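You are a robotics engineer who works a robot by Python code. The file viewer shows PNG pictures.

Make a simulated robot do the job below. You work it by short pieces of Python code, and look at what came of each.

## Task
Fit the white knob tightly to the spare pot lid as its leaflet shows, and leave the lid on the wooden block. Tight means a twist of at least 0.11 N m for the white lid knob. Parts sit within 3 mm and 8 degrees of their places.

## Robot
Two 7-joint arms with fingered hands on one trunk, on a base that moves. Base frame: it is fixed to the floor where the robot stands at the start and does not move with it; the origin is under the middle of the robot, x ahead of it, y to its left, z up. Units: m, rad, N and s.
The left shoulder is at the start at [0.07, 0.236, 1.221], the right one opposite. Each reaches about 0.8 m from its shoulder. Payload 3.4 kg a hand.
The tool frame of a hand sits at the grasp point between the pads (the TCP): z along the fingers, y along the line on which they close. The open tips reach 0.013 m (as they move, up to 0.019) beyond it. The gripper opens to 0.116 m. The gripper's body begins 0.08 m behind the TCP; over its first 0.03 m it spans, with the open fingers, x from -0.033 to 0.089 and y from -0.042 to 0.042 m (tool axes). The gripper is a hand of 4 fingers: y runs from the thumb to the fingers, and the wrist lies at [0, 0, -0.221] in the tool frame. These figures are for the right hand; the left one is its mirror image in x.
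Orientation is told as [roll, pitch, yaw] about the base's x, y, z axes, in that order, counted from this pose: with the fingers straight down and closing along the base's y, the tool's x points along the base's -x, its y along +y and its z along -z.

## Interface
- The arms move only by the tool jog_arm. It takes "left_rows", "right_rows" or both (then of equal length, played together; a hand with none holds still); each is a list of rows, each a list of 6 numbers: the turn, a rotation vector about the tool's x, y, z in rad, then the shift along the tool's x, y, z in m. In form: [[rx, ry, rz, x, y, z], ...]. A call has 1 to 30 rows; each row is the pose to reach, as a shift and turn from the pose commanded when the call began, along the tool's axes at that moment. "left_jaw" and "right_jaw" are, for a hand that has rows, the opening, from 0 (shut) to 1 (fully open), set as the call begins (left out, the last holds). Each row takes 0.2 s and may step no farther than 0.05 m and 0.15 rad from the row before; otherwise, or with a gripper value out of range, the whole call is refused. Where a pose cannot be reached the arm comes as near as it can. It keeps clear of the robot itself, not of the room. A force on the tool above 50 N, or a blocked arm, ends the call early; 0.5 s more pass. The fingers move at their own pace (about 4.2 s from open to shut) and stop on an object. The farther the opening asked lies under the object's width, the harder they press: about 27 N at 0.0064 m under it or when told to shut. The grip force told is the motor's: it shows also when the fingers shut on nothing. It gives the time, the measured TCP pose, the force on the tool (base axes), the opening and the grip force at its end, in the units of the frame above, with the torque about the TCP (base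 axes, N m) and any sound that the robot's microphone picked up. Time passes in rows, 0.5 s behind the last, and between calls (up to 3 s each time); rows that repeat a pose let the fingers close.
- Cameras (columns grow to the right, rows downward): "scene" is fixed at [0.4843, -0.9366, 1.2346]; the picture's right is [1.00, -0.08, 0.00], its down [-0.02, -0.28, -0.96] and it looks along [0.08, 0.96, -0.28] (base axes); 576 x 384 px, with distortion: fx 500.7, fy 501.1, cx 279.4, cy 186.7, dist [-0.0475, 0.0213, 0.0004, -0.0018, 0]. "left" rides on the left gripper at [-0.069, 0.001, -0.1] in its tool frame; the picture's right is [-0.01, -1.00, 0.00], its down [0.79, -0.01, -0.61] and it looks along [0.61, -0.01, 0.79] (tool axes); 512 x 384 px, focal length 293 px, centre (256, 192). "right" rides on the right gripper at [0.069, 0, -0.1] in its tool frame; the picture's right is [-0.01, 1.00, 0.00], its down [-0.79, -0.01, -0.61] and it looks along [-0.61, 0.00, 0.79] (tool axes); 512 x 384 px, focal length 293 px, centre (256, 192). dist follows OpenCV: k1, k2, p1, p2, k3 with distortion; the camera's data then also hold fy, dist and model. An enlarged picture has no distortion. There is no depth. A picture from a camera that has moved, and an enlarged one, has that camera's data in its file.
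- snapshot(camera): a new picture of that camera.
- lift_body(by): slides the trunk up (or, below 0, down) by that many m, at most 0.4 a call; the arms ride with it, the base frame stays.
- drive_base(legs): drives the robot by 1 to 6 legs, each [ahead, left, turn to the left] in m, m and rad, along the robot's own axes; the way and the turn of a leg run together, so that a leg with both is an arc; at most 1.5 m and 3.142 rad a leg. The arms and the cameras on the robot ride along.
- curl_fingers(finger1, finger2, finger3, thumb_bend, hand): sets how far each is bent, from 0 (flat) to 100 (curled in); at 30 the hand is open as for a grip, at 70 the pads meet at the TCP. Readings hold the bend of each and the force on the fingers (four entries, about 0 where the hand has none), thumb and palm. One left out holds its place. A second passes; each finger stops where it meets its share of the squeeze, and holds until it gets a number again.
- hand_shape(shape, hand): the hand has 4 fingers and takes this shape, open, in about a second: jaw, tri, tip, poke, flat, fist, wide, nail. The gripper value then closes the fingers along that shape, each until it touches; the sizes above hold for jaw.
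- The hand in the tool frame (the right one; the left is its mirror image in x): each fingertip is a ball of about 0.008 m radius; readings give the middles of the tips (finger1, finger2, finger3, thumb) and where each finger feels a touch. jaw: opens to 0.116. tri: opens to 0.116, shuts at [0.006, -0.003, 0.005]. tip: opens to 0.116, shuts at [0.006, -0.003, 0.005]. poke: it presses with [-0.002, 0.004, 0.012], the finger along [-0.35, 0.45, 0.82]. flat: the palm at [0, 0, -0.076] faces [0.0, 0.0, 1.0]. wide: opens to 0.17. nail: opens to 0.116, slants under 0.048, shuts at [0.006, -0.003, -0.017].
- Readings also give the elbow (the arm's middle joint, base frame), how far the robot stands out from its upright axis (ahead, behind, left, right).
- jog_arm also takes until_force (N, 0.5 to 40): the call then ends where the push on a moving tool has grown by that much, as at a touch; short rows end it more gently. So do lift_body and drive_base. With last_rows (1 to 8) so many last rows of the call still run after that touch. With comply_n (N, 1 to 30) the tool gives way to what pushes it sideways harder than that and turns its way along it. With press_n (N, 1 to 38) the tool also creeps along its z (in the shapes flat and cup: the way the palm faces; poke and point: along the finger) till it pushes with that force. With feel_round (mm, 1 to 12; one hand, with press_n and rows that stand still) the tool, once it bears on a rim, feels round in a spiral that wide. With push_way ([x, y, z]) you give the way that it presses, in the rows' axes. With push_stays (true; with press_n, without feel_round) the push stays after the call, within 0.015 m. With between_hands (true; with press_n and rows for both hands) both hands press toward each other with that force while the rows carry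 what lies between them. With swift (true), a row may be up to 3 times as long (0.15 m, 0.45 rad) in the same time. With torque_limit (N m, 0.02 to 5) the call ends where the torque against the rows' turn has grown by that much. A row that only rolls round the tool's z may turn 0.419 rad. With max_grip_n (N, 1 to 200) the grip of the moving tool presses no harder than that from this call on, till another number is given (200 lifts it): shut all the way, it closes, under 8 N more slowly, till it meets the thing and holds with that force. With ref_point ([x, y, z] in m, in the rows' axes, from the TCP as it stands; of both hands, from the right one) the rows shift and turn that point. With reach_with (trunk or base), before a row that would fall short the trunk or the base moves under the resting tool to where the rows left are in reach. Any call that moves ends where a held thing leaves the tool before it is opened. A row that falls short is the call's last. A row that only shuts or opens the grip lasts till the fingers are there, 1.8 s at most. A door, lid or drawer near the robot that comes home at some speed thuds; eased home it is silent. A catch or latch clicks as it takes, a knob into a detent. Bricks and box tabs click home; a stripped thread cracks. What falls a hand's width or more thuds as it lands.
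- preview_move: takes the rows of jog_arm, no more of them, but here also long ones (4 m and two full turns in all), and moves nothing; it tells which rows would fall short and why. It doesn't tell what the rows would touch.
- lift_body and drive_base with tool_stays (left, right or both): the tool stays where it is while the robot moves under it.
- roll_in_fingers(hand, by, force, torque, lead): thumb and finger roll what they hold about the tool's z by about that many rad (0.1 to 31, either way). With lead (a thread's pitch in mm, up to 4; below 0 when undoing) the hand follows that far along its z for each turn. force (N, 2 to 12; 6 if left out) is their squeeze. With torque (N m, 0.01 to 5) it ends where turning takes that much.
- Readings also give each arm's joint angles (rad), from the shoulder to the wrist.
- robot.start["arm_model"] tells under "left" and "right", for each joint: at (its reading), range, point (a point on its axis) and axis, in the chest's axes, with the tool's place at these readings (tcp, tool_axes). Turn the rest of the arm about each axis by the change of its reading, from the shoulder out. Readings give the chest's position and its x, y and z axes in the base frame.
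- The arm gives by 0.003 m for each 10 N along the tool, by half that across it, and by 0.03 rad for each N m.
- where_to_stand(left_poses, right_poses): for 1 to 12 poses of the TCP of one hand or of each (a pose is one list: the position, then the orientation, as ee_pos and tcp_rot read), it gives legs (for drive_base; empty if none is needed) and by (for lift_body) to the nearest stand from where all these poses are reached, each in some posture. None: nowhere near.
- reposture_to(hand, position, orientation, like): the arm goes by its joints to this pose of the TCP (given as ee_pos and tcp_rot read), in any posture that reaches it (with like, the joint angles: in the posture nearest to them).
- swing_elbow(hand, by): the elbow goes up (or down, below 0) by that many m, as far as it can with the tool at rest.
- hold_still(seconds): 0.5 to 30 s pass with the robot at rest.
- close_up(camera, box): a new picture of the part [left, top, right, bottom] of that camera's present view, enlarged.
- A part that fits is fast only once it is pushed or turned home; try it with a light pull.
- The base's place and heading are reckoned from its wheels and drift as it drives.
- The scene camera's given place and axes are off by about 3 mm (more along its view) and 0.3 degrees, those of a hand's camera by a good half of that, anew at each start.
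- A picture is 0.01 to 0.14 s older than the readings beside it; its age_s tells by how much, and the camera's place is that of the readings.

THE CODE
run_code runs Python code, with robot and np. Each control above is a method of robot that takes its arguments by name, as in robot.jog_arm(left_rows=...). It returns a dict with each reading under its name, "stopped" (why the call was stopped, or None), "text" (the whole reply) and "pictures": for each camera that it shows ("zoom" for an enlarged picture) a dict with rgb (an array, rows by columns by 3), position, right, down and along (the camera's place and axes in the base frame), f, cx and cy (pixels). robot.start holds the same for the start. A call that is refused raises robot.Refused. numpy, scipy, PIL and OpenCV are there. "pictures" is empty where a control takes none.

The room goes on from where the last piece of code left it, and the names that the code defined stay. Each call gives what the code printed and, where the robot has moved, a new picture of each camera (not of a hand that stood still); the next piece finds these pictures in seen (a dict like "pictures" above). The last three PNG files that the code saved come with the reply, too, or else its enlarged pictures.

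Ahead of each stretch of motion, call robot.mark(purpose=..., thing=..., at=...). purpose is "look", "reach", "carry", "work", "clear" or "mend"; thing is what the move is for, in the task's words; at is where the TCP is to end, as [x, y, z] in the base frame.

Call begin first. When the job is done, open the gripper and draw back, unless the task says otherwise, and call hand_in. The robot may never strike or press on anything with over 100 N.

Request:
begin()

```text
The code runs in /workdir/runs/start0.
time: 0.0
left_ee_pos: [0.2616, 0.3958, 1.1361]
left_tcp_rot: [0.0, -0.001, 0.0]
left_wrist_force: [0.3, -0.1, -0.1]
left_moment: [-0.01, 0.03, -0.01]
left_finger_gap: 0.1159
left_grasp_force: 0.0
left_shape: jaw
left_bend: [30.0, 30.0, 30.0, 30.0]
left_finger forces: [0.0, 0.0, 0.1, 0.0, 0.0, 0.0]
left_fingertips: [[-0.0196, 0.0662, 0.0051], [0.0189, 0.0658, 0.0049], [0.0184, -0.0652, 0.0045], [-0.0188, -0.0659, 0.0045]]
left_joint angles: [0.838, 2.293, -0.55, 2.323, -0.956, 1.539, -1.307]
left_elbow: [-0.0365, 0.4492, 1.3519]
right_ee_pos: [0.2835, 0.0308, 1.1853]
right_tcp_rot: [-0.001, 0.002, 0.0]
right_wrist_force: [0.2, -0.2, -0.1]
right_moment: [-0.02, 0.03, -0.01]
right_finger_gap: 0.1159
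right_grasp_force: 0.0
right_shape: jaw
right_bend: [30.0, 30.0, 30.0, 30.0]
right_finger forces: [0.1, 0.1, 0.0, 0.1, 0.0, 0.0]
right_fingertips: [[0.0185, 0.0663, 0.0051], [-0.0189, 0.0666, 0.0045], [-0.0183, -0.066, 0.0049], [0.019, -0.0659, 0.0048]]
right_joint angles: [1.784, 0.133, -1.138, 1.88, 1.932, -1.929, 0.288]
right_elbow: [0.3375, -0.2454, 1.2929]
trunk travel left (down, up): [-0.728, 0.212]
robot x, y, heading: [0.0008, 0.0006, 0.003]
stands out: [0.403, 0.263, 0.525, 0.31]
chest position: [0.0015, 0.0019, 1.2214]
chest axes: [[1.0, 0.0, -0.0015], [0.0, 1.0, -0.0014], [0.0015, 0.0014, 1.0]]
at 0 s; pictures: scene, right, left
```

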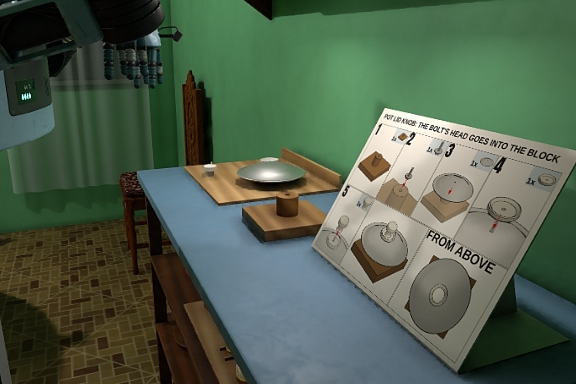

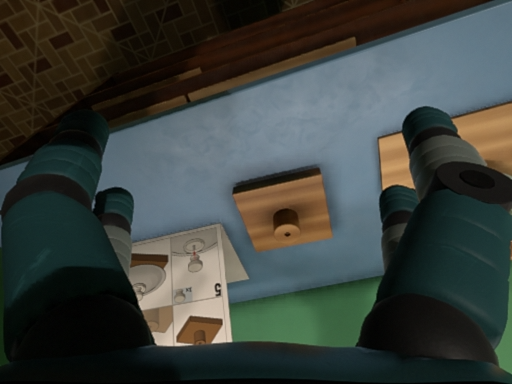

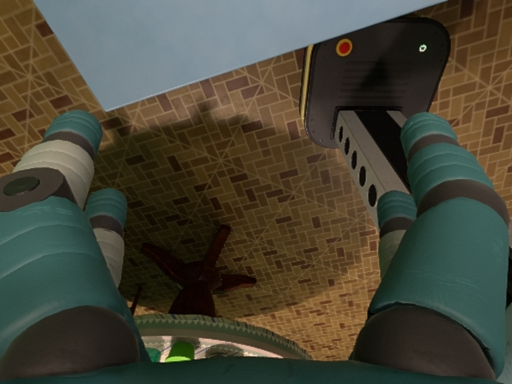

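```python
from PIL import Image
import json
def sv(p,name): Image.fromarray(np.asarray(p['rgb']).astype(np.uint8)).save(name)
print(robot.start.keys())
for k,p in robot.start['pictures'].items(): print(k,{a:b for a,b in p.items() if a!='rgb'})
z=robot.close_up(camera='scene',box=[305,100,576,380]); sv(z['pictures']['zoom'],'a.png'); print(z['text'])
z=robot.close_up(camera='scene',box=[175,135,345,250]); sv(z['pictures']['zoom'],'b.png')
z=robot.close_up(camera='scene',box=[345,105,480,230]); sv(z['pictures']['zoom'],'c.png')
print(robot.start['arm_model'])
```

```text
dict_keys(['stopped', 'text', 'time', 'left_ee_pos', 'left_tcp_rot', 'left_wrist_force', 'left_moment', 'left_finger_gap', 'left_grasp_force', 'left_shape', 'left_bend', 'left_finger forces', 'left_fingertips', 'left_joint angles', 'left_elbow', 'right_ee_pos', 'right_tcp_rot', 'right_wrist_force', 'right_moment', 'right_finger_gap', 'right_grasp_force', 'right_shape', 'right_bend', 'right_finger forces', 'right_fingertips', 'right_joint angles', 'right_elbow', 'trunk travel left (down, up)', 'robot x, y, heading', 'stands out', 'chest position', 'chest axes', 'pictures', 'arm_model'])
scene {'position': array([ 0.4843, -0.9366,  1.2346]), 'right': array([ 0.9964, -0.0844,  0.    ]), 'down': array([-0.0234, -0.2761, -0.9608]), 'along': array([ 0.0811,  0.9574, -0.2771]), 'f': 500.7, 'cx': 279.4, 'cy': 186.7, 'fy': 501.1, 'dist': array([-0.0475,  0.0213,  0.0004, -0.0018,  0.    ]), 'model': 'radial', 'age_s': 0.077}
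right {'position': array([0.2145, 0.033 , 1.2844]), 'right': array([ 9.7e-03,  1.0e+00, -1.0e-04]), 'down': array([ 0.7957, -0.0077,  0.6056]), 'along': array([ 0.6056, -0.0059, -0.7957]), 'f': 293.3, 'cx': 256.0, 'cy': 192.0, 'age_s': 0.024}
left {'position': array([0.3311, 0.3975, 1.2375]), 'right': array([ 9.9e-03, -1.0e+00, -1.0e-04]), 'down': array([-0.7945, -0.0079,  0.6071]), 'along': array([-0.6071, -0.0059, -0.7946]), 'f': 293.3, 'cx': 256.0, 'cy': 192.0, 'age_s': 0.047}
1.35 times; it has an f, cx and cy of its own
{'left': {'at': [0.83811, 2.29354, -0.54978, 2.32268, -0.95644, 1.53973, -1.30778], 'range': [[-1.15192, 2.96706], [-0.40143, 2.56563], [-2.56563, 2.56563], [0.03491, 2.51327], [-2.86234, 2.86234], [-2.00713, 2.00713], [-3.00197, 3.00197]], 'point': [[0.0682, 0.1674, 0.0004], [0.0682, 0.2343, 0.0005], [0.0278, 0.2958, 0.0369], [-0.0418, 0.4492, 0.1323], [0.0585, 0.4464, 0.146], [0.2577, 0.3927, 0.1399], [0.2578, 0.3929, 0.0849]], 'axis': [[0.0, -1.0, -0.0014], [0.6678, -0.0011, 0.7443], [0.4923, -0.7494, -0.4428], [0.1272, 0.5651, -0.8151], [-0.9652, 0.2599, 0.0296], [0.2601, 0.9656, 0.0029], [-0.0021, -0.0024, 1.0]], 'slides': [False, False, False, False, False, False, False], 'tcp': [0.2582, 0.3933, -0.0815], 'tool_axes': [[-1.0, 0.0001, -0.0021], [0.0001, 1.0, 0.0024], [0.0021, 0.0024, -1.0]]}, 'right': {'at': [1.78303, 0.13247, -1.13848, 1.87972, 1.93208, -1.92876, 0.2885], 'range': [[-1.15192, 2.96706], [-0.40143, 2.56563], [-2.56563, 2.56563], [0.03491, 2.51327], [-2.86234, 2.86234], [-2.00713, 2.00713], [-3.00197, 3.00197]], 'point': [[0.0682, -0.171, -0.0001], [0.0682, -0.2379, -0.0002], [0.1477, -0.2487, 0.0171], [0.3339, -0.2483, 0.0698], [0.3347, -0.1569, 0.1135], [0.2795, 0.0282, 0.1861], [0.2796, 0.0283, 0.1311]], 'axis': [[0.0, -1.0, -0.0014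], [0.212, 0.0014, -0.9773], [0.9687, -0.1324, 0.21], [-0.2466, -0.4166, 0.875], [-0.2674, 0.8971, 0.3518], [0.9585, 0.285, 0.0019], [0.0014, 0.002, -1.0]], 'slides': [False, False, False, False, False, False, False], 'tcp': [0.2798, 0.0286, -0.0353], 'tool_axes': [[-1.0, -0.0005, -0.0014], [-0.0005, 1.0, 0.0019], [0.0014, 0.002, -1.0]]}}
at 0 s; pictures: a.png, b.png, c.png
```

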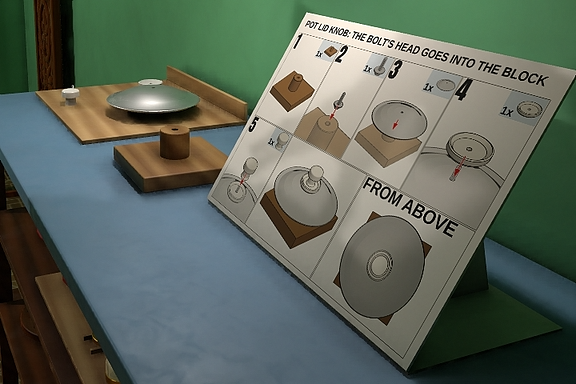

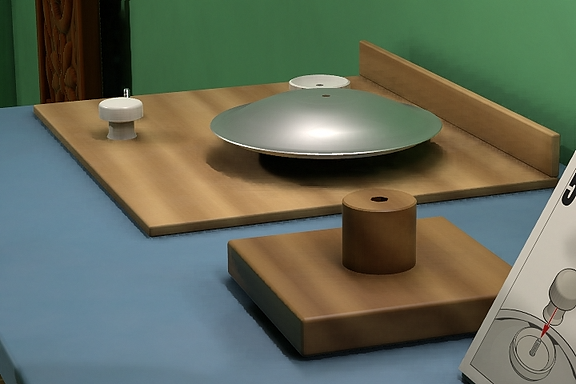

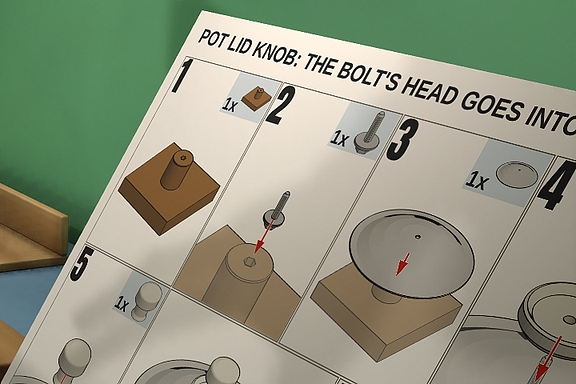

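```python
def cu(cam,box,name=None):
    z=robot.close_up(camera=cam,box=box); p=z['pictures']['zoom']
    if name: sv(p,name)
    return p
def mont(ps,name,cols=2):
    ims=[np.asarray(p['rgb']).astype(np.uint8) for p in ps]
    h=max(i.shape[0] for i in ims); w=max(i.shape[1] for i in ims)
    rows=(len(ims)+cols-1)//cols
    M=np.zeros((rows*h,cols*w,3),np.uint8)
    for k,i in enumerate(ims): M[(k//cols)*h:(k//cols)*h+i.shape[0],(k%cols)*w:(k%cols)*w+i.shape[1]]=i
    Image.fromarray(M).save(name)
mont([cu('scene',b) for b in ([370,150,445,215],[405,130,465,170],[465,160,565,240],[305,180,410,280])],'a.png')
mont([cu('scene',b) for b in ([350,200,440,290],[395,230,505,350],[420,150,505,225],[480,190,530,235])],'b.png')
Z=[cu('scene',b) for b in ([185,150,233,182],[245,148,293,180],[260,180,320,220],[230,145,314,201])]
mont(Z,'c.png')
```

```text
at 0 s; pictures: a.png, b.png, c.png
```

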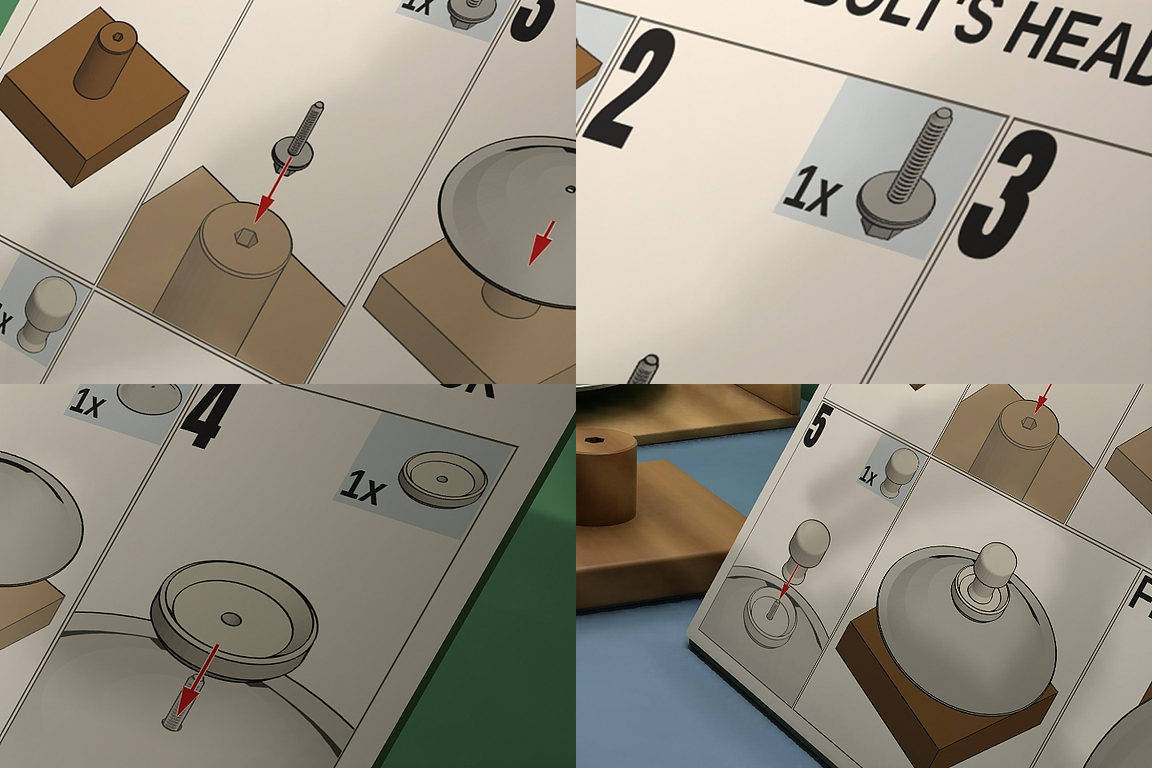

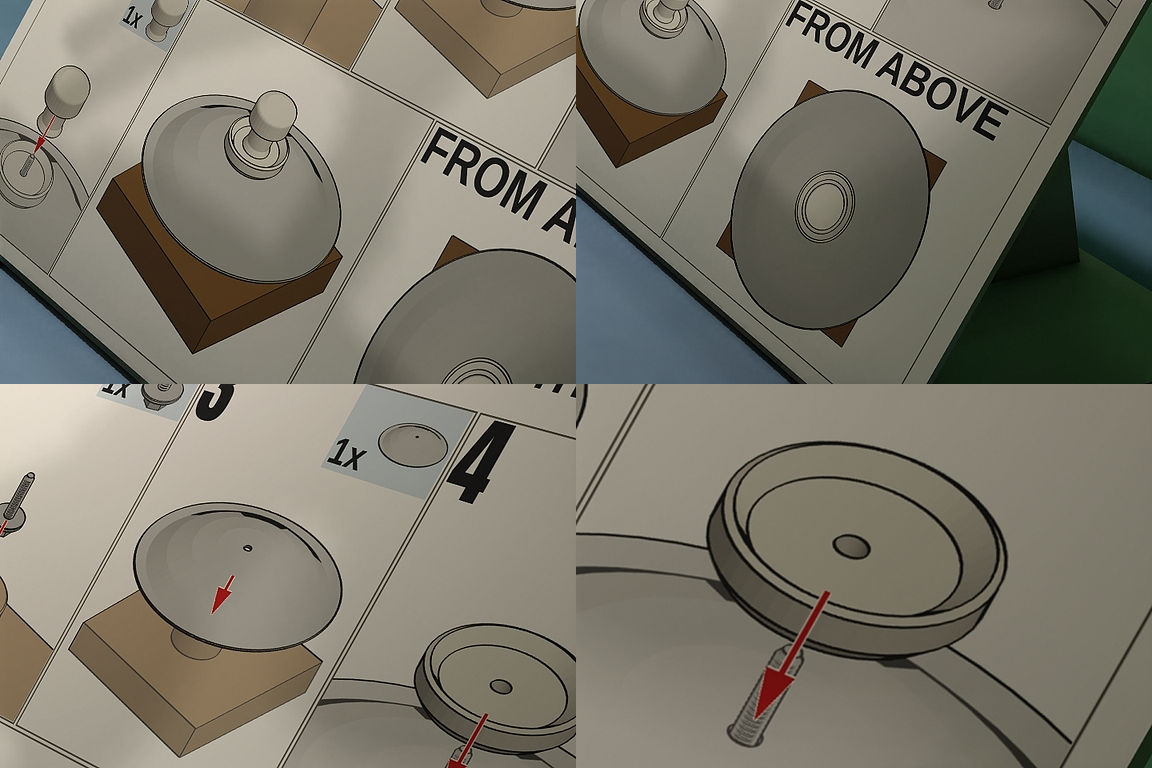

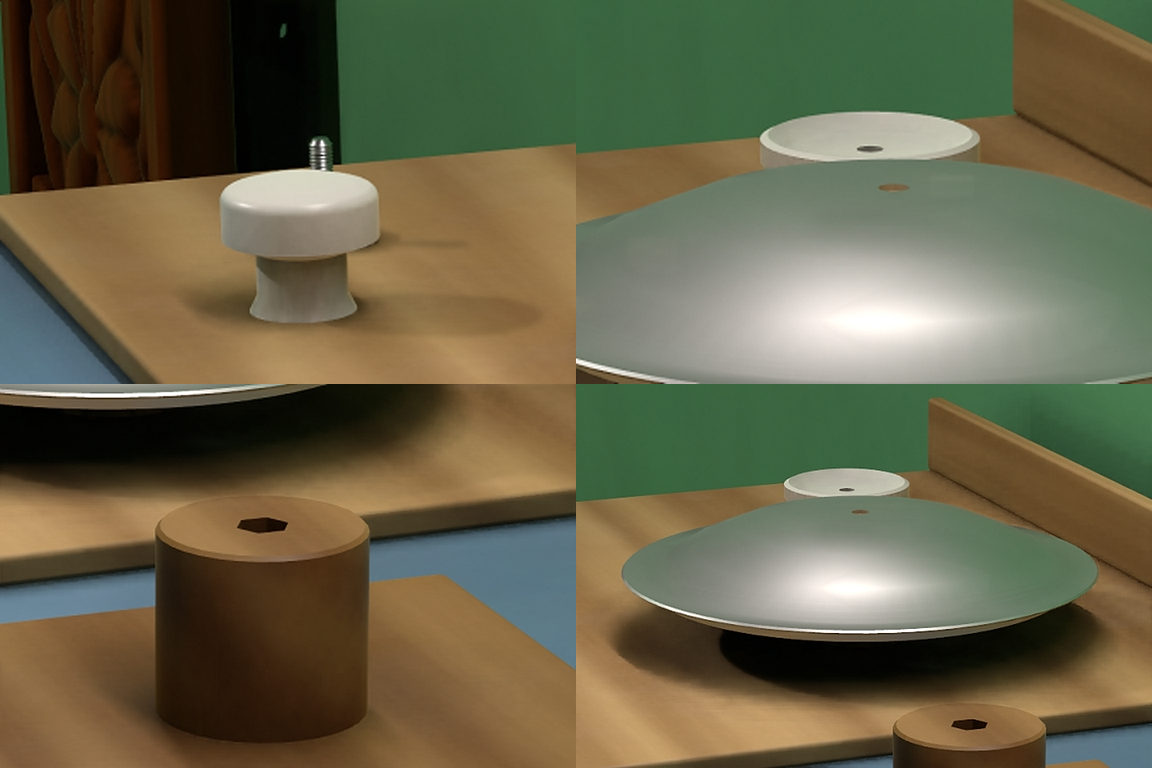

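```python
R0=[cu('right',b) for b in ([220,155,348,251],[255,200,319,248],[360,85,512,199],[370,180,498,276])]
mont(R0,'a.png')
S0=[cu('scene',b) for b in ([235,180,331,244],[180,140,276,210],[250,140,346,204],[130,150,226,214])]
mont(S0,'b.png')
for p in R0+S0+Z: print({a:b for a,b in p.items() if a!='rgb'}, p['rgb'].shape)
```

```text
{'position': array([0.2145, 0.033 , 1.2844]), 'right': array([ 9.7e-03,  1.0e+00, -1.0e-04]), 'down': array([ 0.7957, -0.0077,  0.6056]), 'along': array([ 0.6056, -0.0059, -0.7957]), 'f': 1173.3, 'cx': 144.0, 'cy': 148.0, 'age_s': 0.024} (384, 512, 3)
{'position': array([0.2145, 0.033 , 1.2844]), 'right': array([ 9.7e-03,  1.0e+00, -1.0e-04]), 'down': array([ 0.7957, -0.0077,  0.6056]), 'along': array([ 0.6056, -0.0059, -0.7957]), 'f': 2346.7, 'cx': 8.0, 'cy': -64.0, 'age_s': 0.024} (384, 512, 3)
{'position': array([0.2145, 0.033 , 1.2844]), 'right': array([ 9.7e-03,  1.0e+00, -1.0e-04]), 'down': array([ 0.7957, -0.0077,  0.6056]), 'along': array([ 0.6056, -0.0059, -0.7957]), 'f': 988.1, 'cx': -350.3, 'cy': 360.4, 'age_s': 0.024} (384, 512, 3)
{'position': array([0.2145, 0.033 , 1.2844]), 'right': array([ 9.7e-03,  1.0e+00, -1.0e-04]), 'down': array([ 0.7957, -0.0077,  0.6056]), 'along': array([ 0.6056, -0.0059, -0.7957]), 'f': 1173.3, 'cx': -456.0, 'cy': 48.0, 'age_s': 0.024} (384, 512, 3)
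{'position': array([ 0.4843, -0.9366,  1.2346]), 'right': array([ 0.9964, -0.0844,  0.    ]), 'down': array([-0.0234, -0.2761, -0.9608]), 'along': array([ 0.0811,  0.9574, -0.2771]), 'f': 3001.0, 'cx': 266.0, 'cy': 40.2, 'age_s': 0.077} (384, 576, 3)
{'position': array([ 0.4843, -0.9366,  1.2346]), 'right': array([ 0.9964, -0.0844,  0.    ]), 'down': array([-0.0234, -0.2761, -0.9608]), 'along': array([ 0.0811,  0.9574, -0.2771]), 'f': 2743.7, 'cx': 569.8, 'cy': 256.2, 'age_s': 0.077} (384, 576, 3)
{'position': array([ 0.4843, -0.9366,  1.2346]), 'right': array([ 0.9964, -0.0844,  0.    ]), 'down': array([-0.0234, -0.2761, -0.9608]), 'along': array([ 0.0811,  0.9574, -0.2771]), 'f': 2998.4, 'cx': 176.1, 'cy': 280.3, 'age_s': 0.077} (384, 576, 3)
{'position': array([ 0.4843, -0.9366,  1.2346]), 'right': array([ 0.9964, -0.0844,  0.    ]), 'down': array([-0.0234, -0.2761, -0.9608]), 'along': array([ 0.0811,  0.9574, -0.2771]), 'f': 2993.1, 'cx': 895.2, 'cy': 220.1, 'age_s': 0.077} (384, 576, 3)
{'position': array([ 0.4843, -0.9366,  1.2346]), 'right': array([ 0.9964, -0.0844,  0.    ]), 'down': array([-0.0234, -0.2761, -0.9608]), 'along': array([ 0.0811,  0.9574, -0.2771]), 'f': 5996.8, 'cx': 1131.8, 'cy': 439.9, 'age_s': 0.077} (384, 576, 3)
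{'position': array([ 0.4843, -0.9366,  1.2346]), 'right': array([ 0.9964, -0.0844,  0.    ]), 'down': array([-0.0234, -0.2761, -0.9608]), 'along': array([ 0.0811,  0.9574, -0.2771]), 'f': 6012.7, 'cx': 412.5, 'cy': 464.6, 'age_s': 0.077} (384, 576, 3)
{'position': array([ 0.4843, -0.9366,  1.2346]), 'right': array([ 0.9964, -0.0844,  0.    ]), 'down': array([-0.0234, -0.2761, -0.9608]), 'along': array([ 0.0811,  0.9574, -0.2771]), 'f': 4803.4, 'cx': 185.9, 'cy': 64.6, 'age_s': 0.077} (384, 576, 3)
{'position': array([ 0.4843, -0.9366,  1.2346]), 'right': array([ 0.9964, -0.0844,  0.    ]), 'down': array([-0.0234, -0.2761, -0.9608]), 'along': array([ 0.0811,  0.9574, -0.2771]), 'f': 3432.4, 'cx': 338.6, 'cy': 285.7, 'age_s': 0.077} (384, 576, 3)
at 0 s; pictures: a.png, b.png
```

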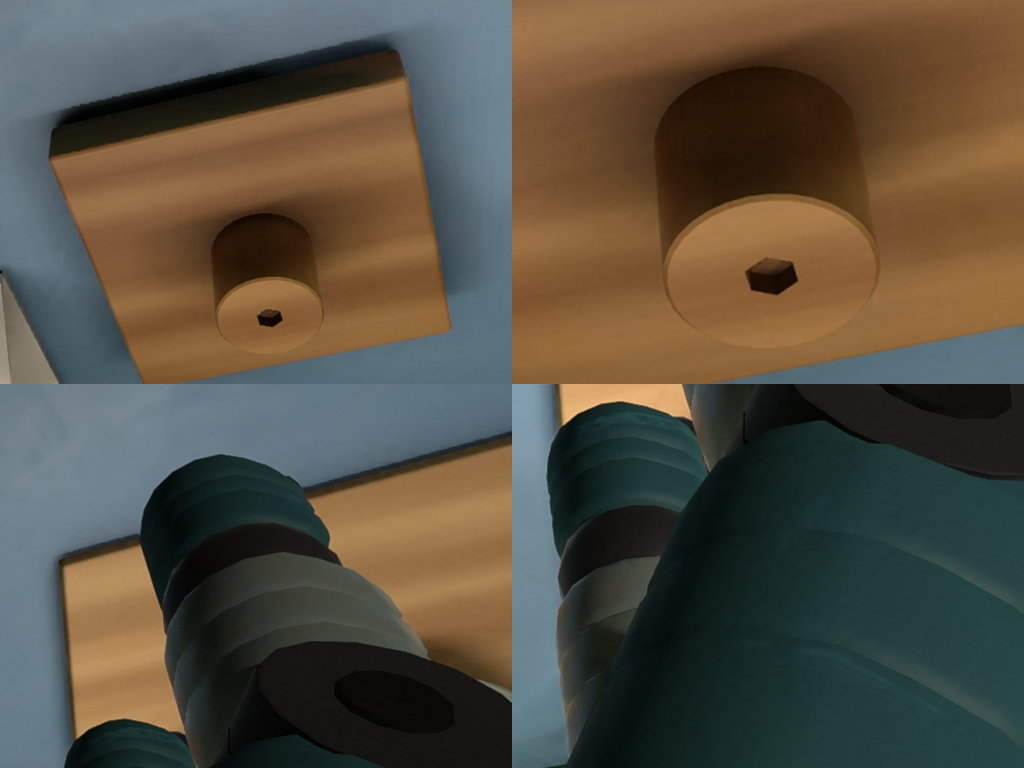

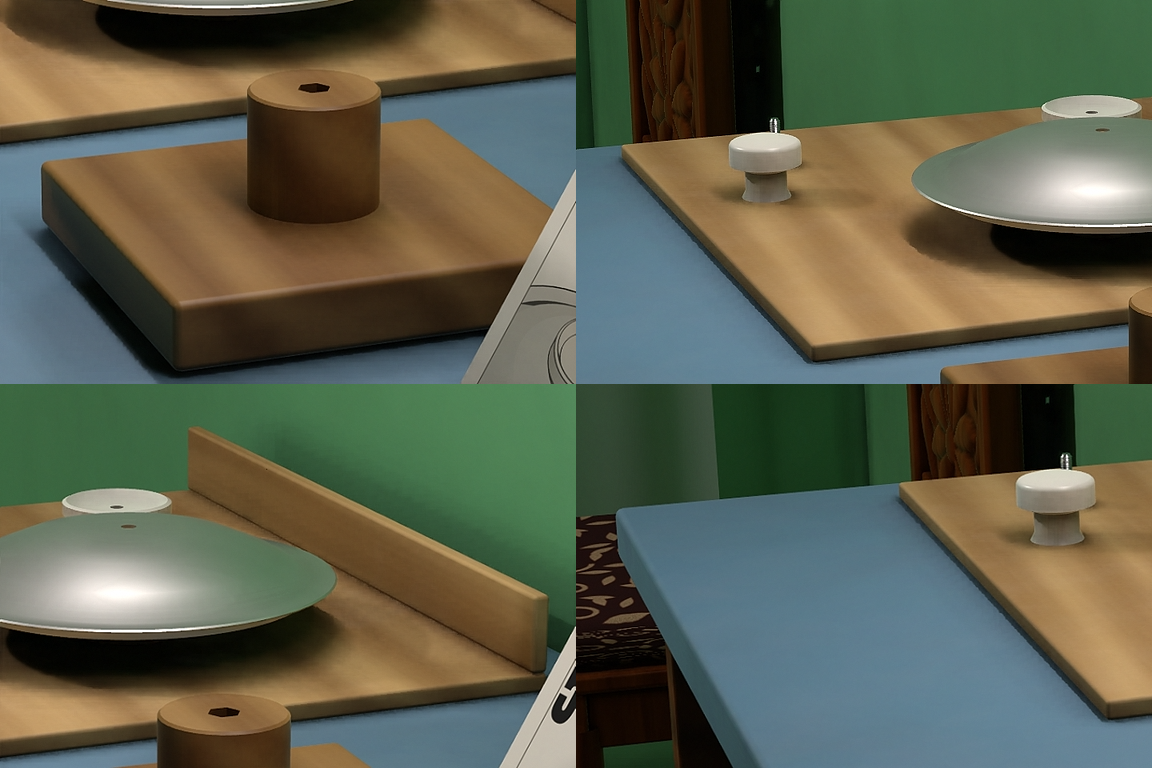

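```python
from scipy.spatial.transform import Rotation as Rot
import cv2
np.set_printoptions(precision=4,suppress=True,linewidth=160)
def ray(p,u,v):
    d=np.array(p['along'])+np.array(p['right'])*(u-p['cx'])/p['f']+np.array(p['down'])*(v-p['cy'])/p.get('fy',p['f'])
    return np.array(p['position'],float),d/np.linalg.norm(d)
def onz(p,u,v,z):
    o,d=ray(p,u,v); return o+d*(z-o[2])/d[2]
def tri(*rs):
    A=np.zeros((3,3));b=np.zeros(3)
    for o,d in rs:
        M=np.eye(3)-np.outer(d,d);A+=M;b+=M@o
    x=np.linalg.solve(A,b)
    return x,np.array([np.linalg.norm(np.cross(x-o,d)) for o,d in rs])
def proj(p,X):
    d=np.asarray(X)-p['position']; z=d@p['along']
    return np.stack([p['cx']+p['f']*(d@p['right'])/z,p['cy']+p.get('fy',p['f'])*(d@p['down'])/z],-1)
print('socket',tri(ray(R0[1],772-512,276),ray(Z[2],262.5,525.5-384)))
print('c1',tri(ray(R0[0],50,160),ray(S0[0],177,305)))
print('c2',tri(ray(R0[0],407,78),ray(S0[0],43,163)))
print('c3',tri(ray(R0[0],451,330),ray(S0[0],428,119)))
print('c1b',tri(ray(R0[0],53,128),ray(S0[0],177,370)))
print('c2b',tri(ray(R0[0],398,50),ray(S0[0],43,220)))
print('tray',tri(ray(R0[2],61,562-384),ray(S0[1],813-576,347)))
L0=robot.start['pictures']['left']
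print('table corner',tri(ray(L0,106,110),ray(S0[3],617-576,510-384)))
```

```text
socket (array([0.5874, 0.0849, 0.92  ]), array([0.0009, 0.0009]))
c1 (array([ 0.5326, -0.0114,  0.8761]), array([0.0009, 0.0009]))
c2 (array([0.4905, 0.1406, 0.8761]), array([0.0009, 0.0009]))
c3 (array([0.6422, 0.1817, 0.876 ]), array([0.0014, 0.0014]))
c1b (array([ 0.5322, -0.0115,  0.853 ]), array([0.0011, 0.0011]))
c2b (array([0.4904, 0.1406, 0.8537]), array([0.0004, 0.0004]))
tray (array([0.4336, 0.227 , 0.8586]), array([0.0018, 0.0018]))
table corner (array([0.172 , 0.6015, 0.8504]), array([0.0024, 0.0024]))
at 0 s; pictures: none, as the robot has not moved
```

```python
zt=0.857
def rng(p,X): return (np.asarray(X)-p['position'])@p['along']
# knob
k=onz(Z[0],303,311,zt); s=rng(Z[0],k)/Z[0]['f']; print('knob',k,'base d',108*s,'neck',90*s,'head',160*s,'h',(311-188)*s/0.96)
# tray corners
print('tray',onz(S0[1],622-576,146,zt),onz(S0[1],813-576,347,zt),onz(S0[2],189,490-384,zt),onz(S0[2],532,672-384,zt))
# post
sock=np.array([0.5874,0.0849,0.92]); s=rng(Z[2],sock)/Z[2]['f']; print('post d',215*s,'hex',51*s)
hexp=[(746,272),(769,257),(794,262),(798,280),(776,295),(750,290)]
H=np.array([onz(R0[1],u-512,v,0.92) for u,v in hexp]); c=H.mean(0); print(c,np.linalg.norm(H-c,axis=1),np.degrees(np.arctan2((H-c)[:,1],(H-c)[:,0]))%60)
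for z in (0.86,0.87,0.875,0.88,0.885,0.89):
    a=onz(Z[3],622-576,574-384,z);b=onz(Z[3],1098-576,569-384,z); f=onz(Z[3],860-576,634-384,z); c=(a+b)/2
    print(z,c,np.linalg.norm(a-b),2*np.linalg.norm(f-c))
for z in (0.89,0.9,0.905,0.91): print('hole',onz(Z[1],894-576,187.5,z))
for z in (0.865,0.87,0.875): 
    c=onz(Z[1],870-576,136,z);print('collar',c,220*rng(Z[1],c)/Z[1]['f'])
for z in (0.885,0.89,0.895,0.9): 
    c=onz(Z[0],320,137,z);print('bolt',c,24*rng(Z[0],c)/Z[0]['f'])
a=cu('scene',[232,160,280,192]);b=cu('scene',[266,160,314,192])
for p in (a,b): p['rgb']=(255*(np.asarray(p['rgb'])/255.)**0.5)
mont([a,b],'a.png')
```

```text
knob [0.4017 0.499  0.857 ] base d 0.026517142145656217 neck 0.022097618454713513 head 0.0392846550306018 h 0.0314584151612241
tray [0.313  0.6222 0.857 ] [0.4348 0.2351 0.857 ] [0.6323 0.7242 0.857 ] [0.7535 0.342  0.857 ]
post d 0.0480507664466836 hex 0.011398088785027273
[0.5861 0.0847 0.92  ] [0.0059 0.006  0.0062 0.0059 0.006  0.0063] [17.2224  9.7608 13.477  17.4918 11.2533 12.7604]
0.86 [0.5835 0.5141 0.86  ] 0.2081645314615368 0.20464067542643155
0.87 [0.5809 0.4753 0.87  ] 0.2026075498421685 0.19917776364249043
0.875 [0.5795 0.456  0.875 ] 0.19982905903248435 0.19644630775052022
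0.88 [0.5782 0.4366 0.88  ] 0.19705056822280012 0.19371485185854975
0.885 [0.5769 0.4172 0.885 ] 0.19427207741311595 0.1909833959665791
0.89 [0.5756 0.3979 0.89  ] 0.19149358660343188 0.18825194007460888
hole [0.5828 0.5013 0.89  ]
hole [0.5799 0.4595 0.9   ]
hole [0.5785 0.4387 0.905 ]
hole [0.577  0.4178 0.91  ]
collar [0.5876 0.6665 0.865 ] 0.06021182492117522
collar [0.5862 0.6448 0.87  ] 0.05939727101260954
collar [0.5848 0.6231 0.875 ] 0.05858271710404385
bolt [0.4038 0.5666 0.885 ] 0.006121162123868099
bolt [0.405  0.5451 0.89  ] 0.006033616898984401
bolt [0.4061 0.5236 0.895 ] 0.005946071674100704
bolt [0.4073 0.5021 0.9   ] 0.005858526449217007
at 0 s; pictures: a.png
```

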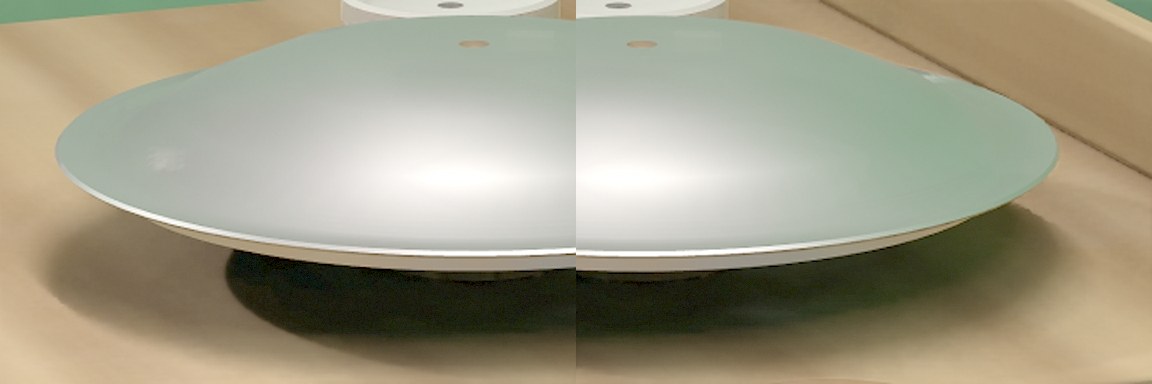

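```python
print('ped front',onz(a,475,281,zt))
Rr=robot.start['pictures']['right']
e=[onz(L0,106,110,0.85),onz(L0,447,1,0.85),onz(Rr,110,133,0.85),onz(Rr,500,2,0.85),onz(Rr,0,171,0.85)]
print(np.array(e))
d=e[0]-e[2]; print(np.degrees(np.arctan2(-d[0],d[1])))
A=cu('left',[280,0,480,150]); B=cu('scene',[0,160,336,384]); C=cu('right',[0,0,256,192]); D=cu('scene',[0,0,240,160])
for p in (A,B,C,D): p['rgb']=(255*(np.asarray(p['rgb'])/255.)**0.55)
mont([A,B,C,D],'a.png')
for z in (0.1,0.2,0.25,0.3): print(z,onz(L0,305,130,z),onz(L0,325,147,z),onz(L0,310,45,z),onz(L0,450,45,z),onz(L0,425,18,z),onz(L0,430,105,z))
print(robot.where_to_stand(left_poses=[[0.404,0.565,0.88,0,0,0],[0.586,0.645,0.87,0,0,0],[0.587,0.085,0.95,0,0,0]])['text'])
print(robot.where_to_stand(left_poses=[[0.404,0.565,0.88,0,0,0],[0.587,0.085,0.95,0,0,0]])['text'])
E=cu('scene',[85,20,190,90]); E['rgb']=(255*(np.asarray(E['rgb'])/255.)**0.55); sv(E,'b.png')
```

```text
ped front [0.5759 0.4029 0.857 ]
[[ 0.1744  0.6015  0.85  ]
 [ 0.304   0.1852  0.85  ]
 [ 0.4232 -0.2047  0.85  ]
 [ 0.2504  0.3368  0.85  ]
 [ 0.4942 -0.4217  0.85  ]]
17.149244465903436
0.1 [-0.2081  0.1864  0.1   ] [-0.2876  0.0901  0.1   ] [0.1167 0.2049 0.1   ] [ 0.1216 -0.2892  0.1   ] [ 0.203  -0.1713  0.1   ] [-0.0955 -0.299   0.1   ]
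0.2 [-0.1607  0.2049  0.2   ] [-0.2332  0.1171  0.2   ] [0.1356 0.2218 0.2   ] [ 0.1401 -0.2288  0.2   ] [ 0.2143 -0.1213  0.2   ] [-0.058  -0.2377  0.2   ]
0.25 [-0.137   0.2142  0.25  ] [-0.206   0.1306  0.25  ] [0.145  0.2303 0.25  ] [ 0.1493 -0.1986  0.25  ] [ 0.2199 -0.0963  0.25  ] [-0.0392 -0.2071  0.25  ]
0.3 [-0.1133  0.2235  0.3   ] [-0.1788  0.1441  0.3   ] [0.1544 0.2388 0.3   ] [ 0.1585 -0.1684  0.3   ] [ 0.2255 -0.0713  0.3   ] [-0.0205 -0.1765  0.3   ]
legs: [[0.0, 0.15, 0.0], [0.0, 0.0, -0.524]]
by: -0.1
legs: [[0.075, 0.0, 0.0]]
by: 0.0
at 0 s; pictures: scene, a.png, b.png
```

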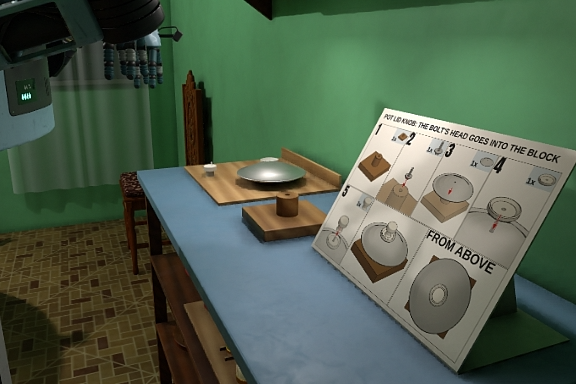

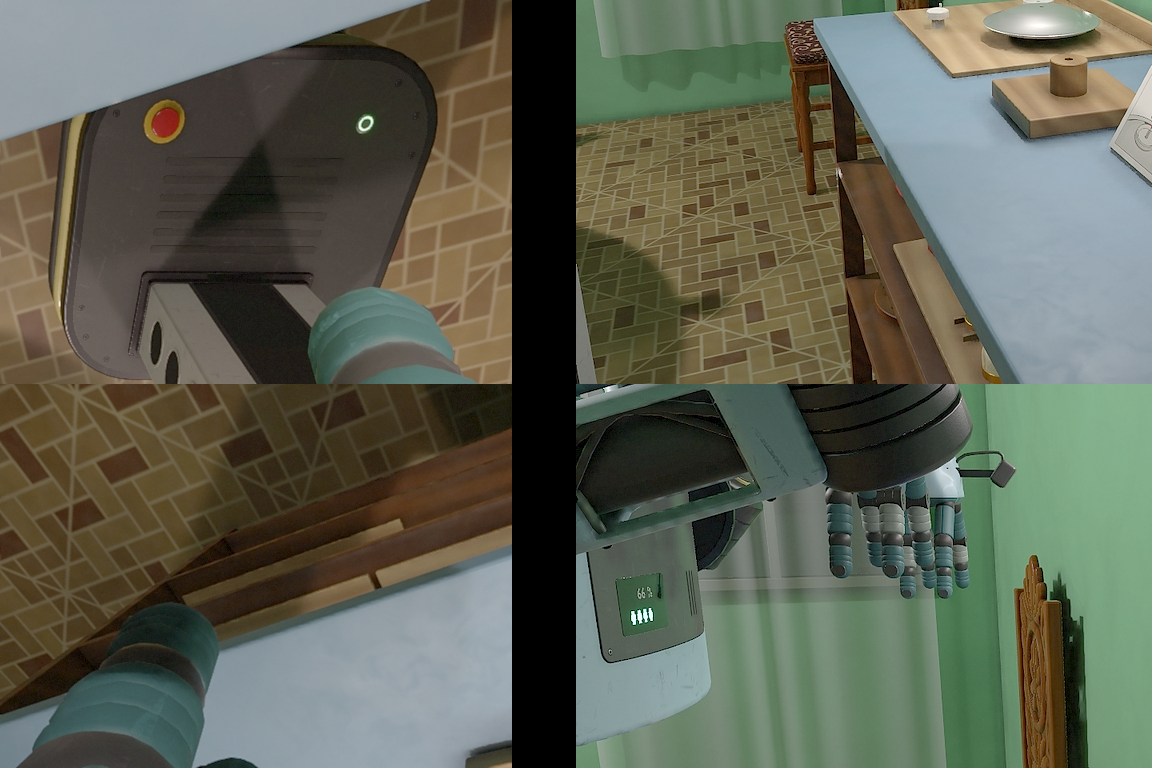

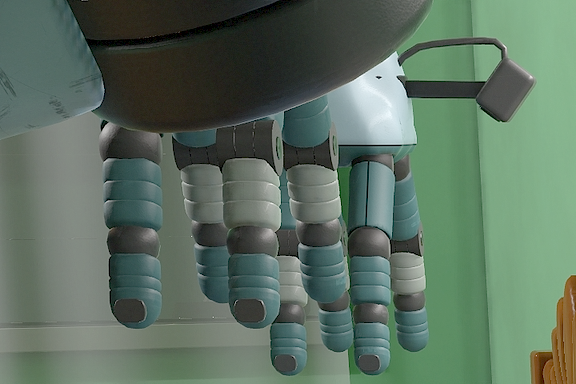

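```python
SC=robot.start['pictures']['scene']
def sray(u,v):
    K=np.array([[SC['f'],0,SC['cx']],[0,SC['fy'],SC['cy']],[0,0,1]])
    q=cv2.undistortPoints(np.array([[[u,v]]],float),K,SC['dist'],P=K)[0,0]; return ray(SC,*q)
th=np.radians(17.3); nn=np.array([np.cos(th),np.sin(th),0]); tt=np.array([-np.sin(th),np.cos(th),0])
def nt(X): X=np.asarray(X); return np.array([X@nn,X@tt,X[2]])
x,e=tri(sray(311.5,246),ray(Rr,219,223)); print('leaflet bottom far',x,e,nt(x))
t0=nt(x)[1]
o,d=sray(385.5,108); X=o+d*(t0-o@tt)/(d@tt); print('leaflet top far',X,nt(X))
o,d=sray(457,372); X=o+d*(0.85-o[2])/d[2]; print('bottom near',X,nt(X))
print('leg foot',nt(onz(C,226,538-384,0)),nt(onz(C,238,530-384,0)))
for uv in ((832,65),(845,275),(851,380)):
    o,d=ray(B,uv[0]-576,uv[1]); X=o+d*(0.50-o@tt)/(d@tt); print('far leg',nt(X))
for nme,X in dict(sock=sock,knob=[0.4017,0.499,0.857],bolt=[0.404,0.565,0.885],lid=[0.578,0.43,0.88],collar=[0.586,0.645,0.87]).items(): print(nme,nt(X))
AM=robot.start['arm_model']
def fk(h,q,allp=False):
    m=AM[h]; R=np.eye(3); T=np.zeros(3); pts=[]
    for i in range(7):
        p=np.array(m['point'][i]); ax=np.array(m['axis'][i]); ax=ax/np.linalg.norm(ax)
        pts.append(R@p+T)
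        r=Rot.from_rotvec(ax*(q[i]-m['at'][i])).as_matrix()
        T=T+R@(p-r@p); R=R@r
    out=(R@np.array(m['tcp'])+T, R@np.array(m['tool_axes']).T)
    return out+(np.array(pts),) if allp else out
for q4 in (0.035,0.2,0.4,0.6,0.8,1.0,1.2):
    q=list(AM['left']['at']); q[3]=q4; P=fk('left',q,True)[2]; print(q4,np.linalg.norm(P[5]-P[1]))
print(robot.where_to_stand(left_poses=[[0.404,0.565,0.88,0,0,0],[0.587,0.085,0.94,0,0,0],[0.587,0.085,1.0,0,0,0]])['text'])
```

```text
leaflet bottom far [ 0.6212 -0.045   0.8544] [0.0015 0.0015] [ 0.5797 -0.2277  0.8544]
leaflet top far [0.7674 0.0005 1.1149] [ 0.7328 -0.2277  1.1149]
bottom near [ 0.7444 -0.439   0.85  ] [ 0.5802 -0.6405  0.85  ]
leg foot [ 0.3763 -0.7212  0.    ] [ 0.37   -0.6876  0.    ]
far leg [0.3647 0.5    0.7667]
far leg [0.3588 0.5    0.33  ]
far leg [0.3544 0.5    0.086 ]
sock [ 0.5861 -0.0936  0.92  ]
knob [0.5319 0.357  0.857 ]
bolt [0.5537 0.4193 0.885 ]
lid [0.6797 0.2387 0.88  ]
collar [0.7513 0.4416 0.87  ]
0.035 0.5780013243192174
0.2 0.579928604858413
0.4 0.5769906695353165
0.6 0.5683032370317501
0.8 0.5539538409371766
1.0 0.5340871678745555
1.2 0.5089037788794918
legs: [[0.075, 0.0, 0.0]]
by: 0.0
at 0 s; pictures: scene
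```

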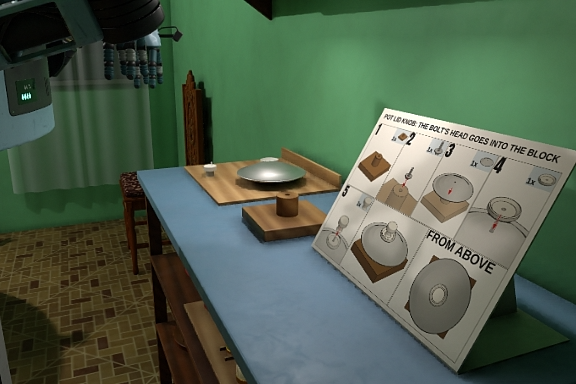

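```python
from scipy.interpolate import CubicSpline, PchipInterpolator
from scipy.spatial.transform import Slerp
RZ=np.diag([-1.,1,-1])
def RM(rpy): return Rot.from_euler('xyz',rpy).as_matrix()@RZ
def RPY(R): return Rot.from_matrix(R@RZ).as_euler('xyz')
ST=dict(robot.start)
def upd(r):
    for k,v in r.items():
        if k not in('pictures',): ST[k]=v
    return r
def pose(h): return np.array(ST[h+'_ee_pos'],float),RM(ST[h+'_tcp_rot'])
def rows_from(h,Ps,Rs,base=None):
    p0,R0_=base if base is not None else pose(h)
    return [list(map(float,np.r_[Rot.from_matrix(R0_.T@R).as_rotvec(),R0_.T@(np.asarray(P)-p0)])) for P,R in zip(Ps,Rs)]
def bez(C,s):
    C=[np.asarray(c,float) for c in C]
    while len(C)>1: C=[(1-s)*a+s*b for a,b in zip(C[:-1],C[1:])]
    return C[0]
def path(h,ctrl,R1=None,n=None,v=0.035,w=0.11,base=None):
    p0,R0_=base if base is not None else pose(h)
    if R1 is None: R1=R0_
    C=[p0]+list(ctrl); ss=np.linspace(0,1,200); P=np.array([bez(C,s) for s in ss])
    L=np.r_[0,np.cumsum(np.linalg.norm(np.diff(P,axis=0),axis=1))]+ss*1e-9
    rv=Rot.from_matrix(R0_.T@R1).as_rotvec()
    if n is None: n=int(min(30,max(3,np.ceil(1.5*max(L[-1]/v,np.linalg.norm(rv)/w)))))
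    u=np.arange(1,n+1)/n; u=3*u**2-2*u**3
    Ps=[bez(C,np.interp(a*L[-1],L,ss)) for a in u]; Rs=[R0_@Rot.from_rotvec(rv*a).as_matrix() for a in u]
    return rows_from(h,Ps,Rs,(p0,R0_))
def show(r,hs=('left',)):
    print('t',r.get('time'),'stopped',r.get('stopped'))
    for l in r['text'].split('\n'):
        if any(l.startswith(o+'_') for o in ('left','right') if o not in hs): continue
        if l.startswith(('chest axes','stands out','time','trunk travel')): continue
        print('  ',l)
pv=robot.preview_move(left_rows=rows_from('left',[[0.40,0.565,0.96],[0.40,0.565,0.88],[0.42,0.5,1.0],[0.581,0.088,1.0],[0.581,0.088,0.935],[0.581,0.088,0.935],[0.581,0.088,0.935]],[RM([0,0,0])]*5+[RM([0,0,0.5]),RM([0,0,-0.5])]))
print(pv['text'])
```

```text
every row is in reach
left fingertips at the last pose, as now bent (base frame): [[0.628, 0.137, 0.932], [0.595, 0.155, 0.932], [0.531, 0.039, 0.932], [0.565, 0.021, 0.932]]
at 0 s; pictures: scene
```

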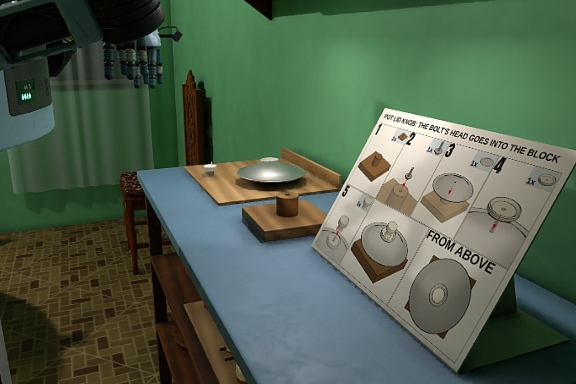

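```python
robot.mark(purpose='reach',thing='bolt',at=[0.398,0.566,0.882])
r=upd(robot.hand_shape(shape='tip',hand='left')); print(r['left_fingertips'])
r=upd(robot.jog_arm(left_rows=path('left',[[0.398,0.566,1.05],[0.398,0.566,0.945]],RM([0,0,0]),n=14),left_jaw=0.26)); show(r)
```

```text
[[-0.0196, 0.0662, 0.0051], [0.0189, 0.0658, 0.0049], [0.0184, -0.0652, 0.0045], [-0.0188, -0.0659, 0.0045]]
t 5.0 stopped None
   left_ee_pos: [0.3973, 0.5656, 0.9471]
   left_tcp_rot: [-0.001, 0.001, 0.0]
   left_wrist_force: [0.3, -1.1, 0.0]
   left_moment: [0.02, 0.0, -0.02]
   left_finger_gap: 0.0305
   left_grasp_force: 0.1
   left_shape: tip
   left_bend: [59.0, 59.0, 59.0, 59.0]
   left_finger forces: [0.1, 0.0, 0.0, 0.1, 0.0, 0.0]
   left_fingertips: [[-0.0182, 0.0233, 0.0038], [0.0188, 0.0234, 0.0053], [0.0191, -0.0226, 0.0042], [-0.0194, -0.0229, 0.0047]]
   left_joint angles: [0.349, 1.564, -0.496, 1.482, -1.566, 1.422, -1.656]
   left_elbow: [0.0995, 0.5101, 1.2114]
   left joints allow a turn about the tool's z of: [1.222, -4.538]
   robot x, y, heading: [0.0008, 0.0006, 0.003]
   chest position: [0.0024, 0.0031, 1.2213]
at 5 s; pictures: scene, left
```

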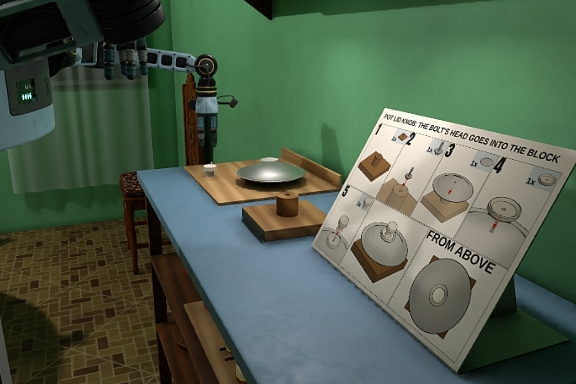

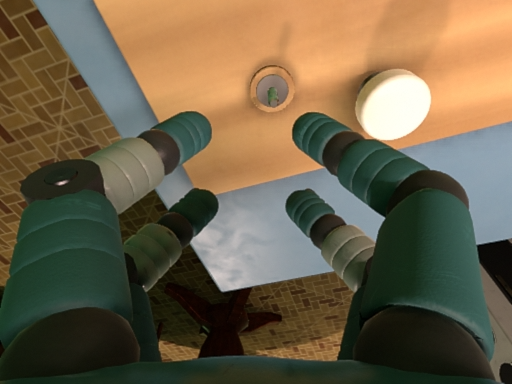

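```python
V={}
def grab(tag,cam,box):
    p=cu(cam,box) if box is not None else robot.snapshot(camera=cam)['pictures'][cam]
    p=dict(p); p['cam']=cam
    if cam!='scene': p['tcp']=pose(cam)
    V[tag]=p; return p
a=grab('b1','left',[240,65,304,113]); b=grab('k1','left',[340,60,452,144]); c=grab('s1','scene',[170,125,250,178]); d=grab('f1','left',[170,100,340,228])
mont([a,b,c,d],'a.png'); print({k:v for k,v in a.items() if k!='rgb'})
```

```text
{'position': array([0.4682, 0.566 , 1.0474]), 'right': array([ 0.0102, -1.    ,  0.0018]), 'down': array([-0.7937, -0.007 ,  0.6084]), 'along': array([-0.6084, -0.0077, -0.7937]), 'f': 2346.7, 'cx': 128.0, 'cy': 1016.0, 'age_s': 0.027, 'cam': 'left', 'tcp': (array([0.3973, 0.5656, 0.9471]), array([[-1.   , -0.   , -0.001],
       [-0.   ,  1.   , -0.001],
       [ 0.001, -0.001, -1.   ]]))}
at 5 s; pictures: a.png
```

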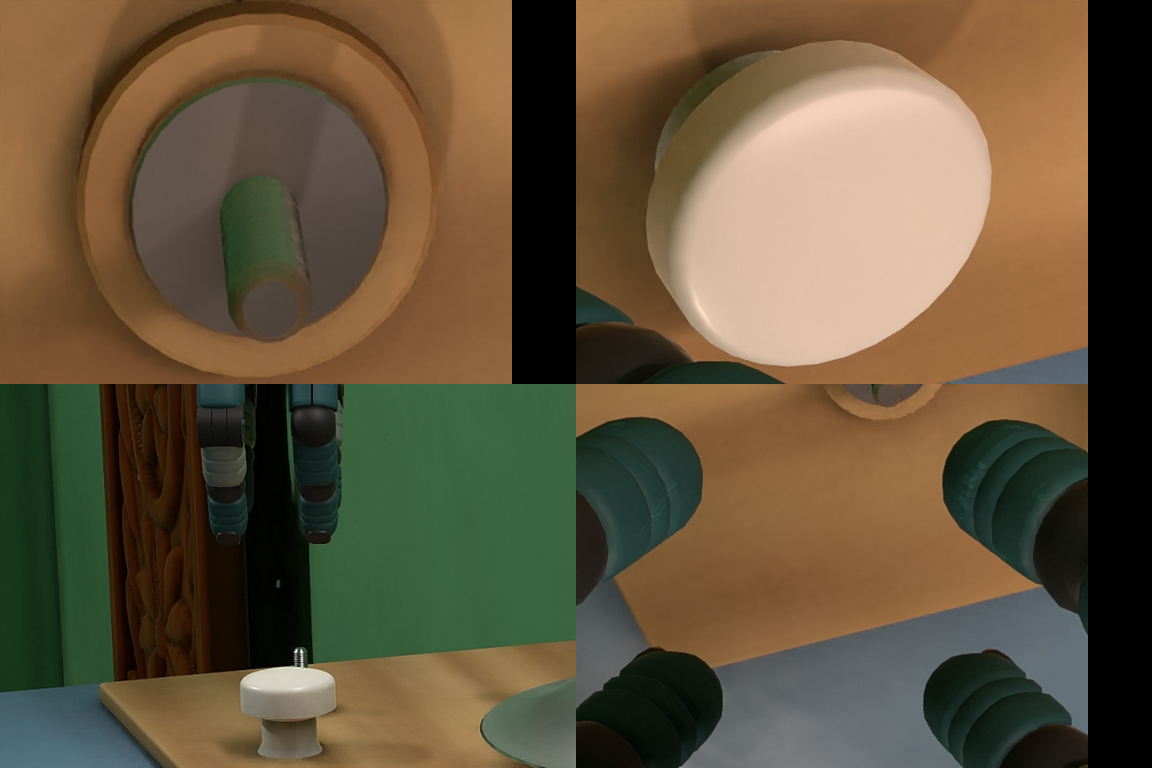

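```python
tip,e=tri(ray(V['b1'],273,309),ray(Z[0],320,138)); print('tip',tip,e)
for z in (0.86,0.862,0.864,0.866,0.868):
    c=onz(V['b1'],259.5,211,z); print('flange',c,257*rng(V['b1'],c)/V['b1']['f'],'shank',80*rng(V['b1'],c)/V['b1']['f'])
kt,e=tri(ray(V['k1'],838-576,222),ray(Z[0],300,187)); print('knob top',kt,e)
print('tray corner',tri(ray(V['f1'],668-576,678-384),ray(V['s1'],101,684-384)))
L1=seen['left']
print('table corner',tri(ray(L1,221,291),ray(S0[3],617-576,510-384)),tri(ray(L1,221,291),ray(L0,106,110)))
F=[grab('ft%d'%i,'left',b) for i,b in enumerate(([160,105,224,153],[282,105,346,153],[170,182,234,230],[272,182,336,230]))]
p0,R_=pose('left')
tips=np.array([[-0.019,0.0232,0.005],[-0.019,-0.0232,0.005],[0.019,0.0232,0.005],[0.019,-0.0232,0.005]])
out=[]
for p,t in zip(F,tips):
    X=p0+R_@t; uv=proj(p,X); rad=0.008*p['f']/rng(p,X); im=(255*(np.asarray(p['rgb'])/255.)**0.6).astype(np.uint8).copy()
    cv2.circle(im,(int(uv[0]),int(uv[1])),int(rad),(255,0,0),1); out.append({'rgb':im}); print(uv,rad)
mont(out,'a.png')
s=grab('s2','scene',[190,128,238,160]); im=(255*(np.asarray(s['rgb'])/255.)**0.5).astype(np.uint8).copy()
for t in tips:
    X=p0+R_@t; uv=proj(s,X); cv2.circle(im,(int(uv[0]),int(uv[1])),int(0.008*s['f']/rng(s,X)),(255,0,0),1); print(uv)
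Image.fromarray(im).resize((1152,768)).save('b.png')
```

```text
tip [0.4059 0.5549 0.8869] [0.0016 0.0016]
flange [0.4055 0.5545 0.86  ] 0.020479243969632705 shank 0.006374861936072437
flange [0.4061 0.5547 0.862 ] 0.020260682134311116 shank 0.0063068271235209705
flange [0.4068 0.5548 0.864 ] 0.02004212029898953 shank 0.006238792310969504
flange [0.4075 0.5549 0.866 ] 0.01982355846366794 shank 0.006170757498418035
flange [0.4081 0.555  0.868 ] 0.019604996628346357 shank 0.006102722685866571
knob top [0.4047 0.4866 0.8906] [0.002 0.002]
tray corner (array([0.3157, 0.6101, 0.8594]), array([0.0013, 0.0013]))
table corner (array([0.1702, 0.6032, 0.8494]), array([0.0015, 0.0015])) (array([0.174 , 0.6022, 0.8497]), array([0.0005, 0.0005]))
[288.2273 225.6396] 163.22939109592147
[257.6617 234.1287] 162.77590302780843
[281.8542 201.1726] 135.93948360049794
[253.4192 206.8764] 135.62480866988915
[304.4981 162.9761]
[297.3867 198.1952]
[154.8243 165.2211]
[143.2297 200.5804]
at 5 s; pictures: a.png, b.png
```

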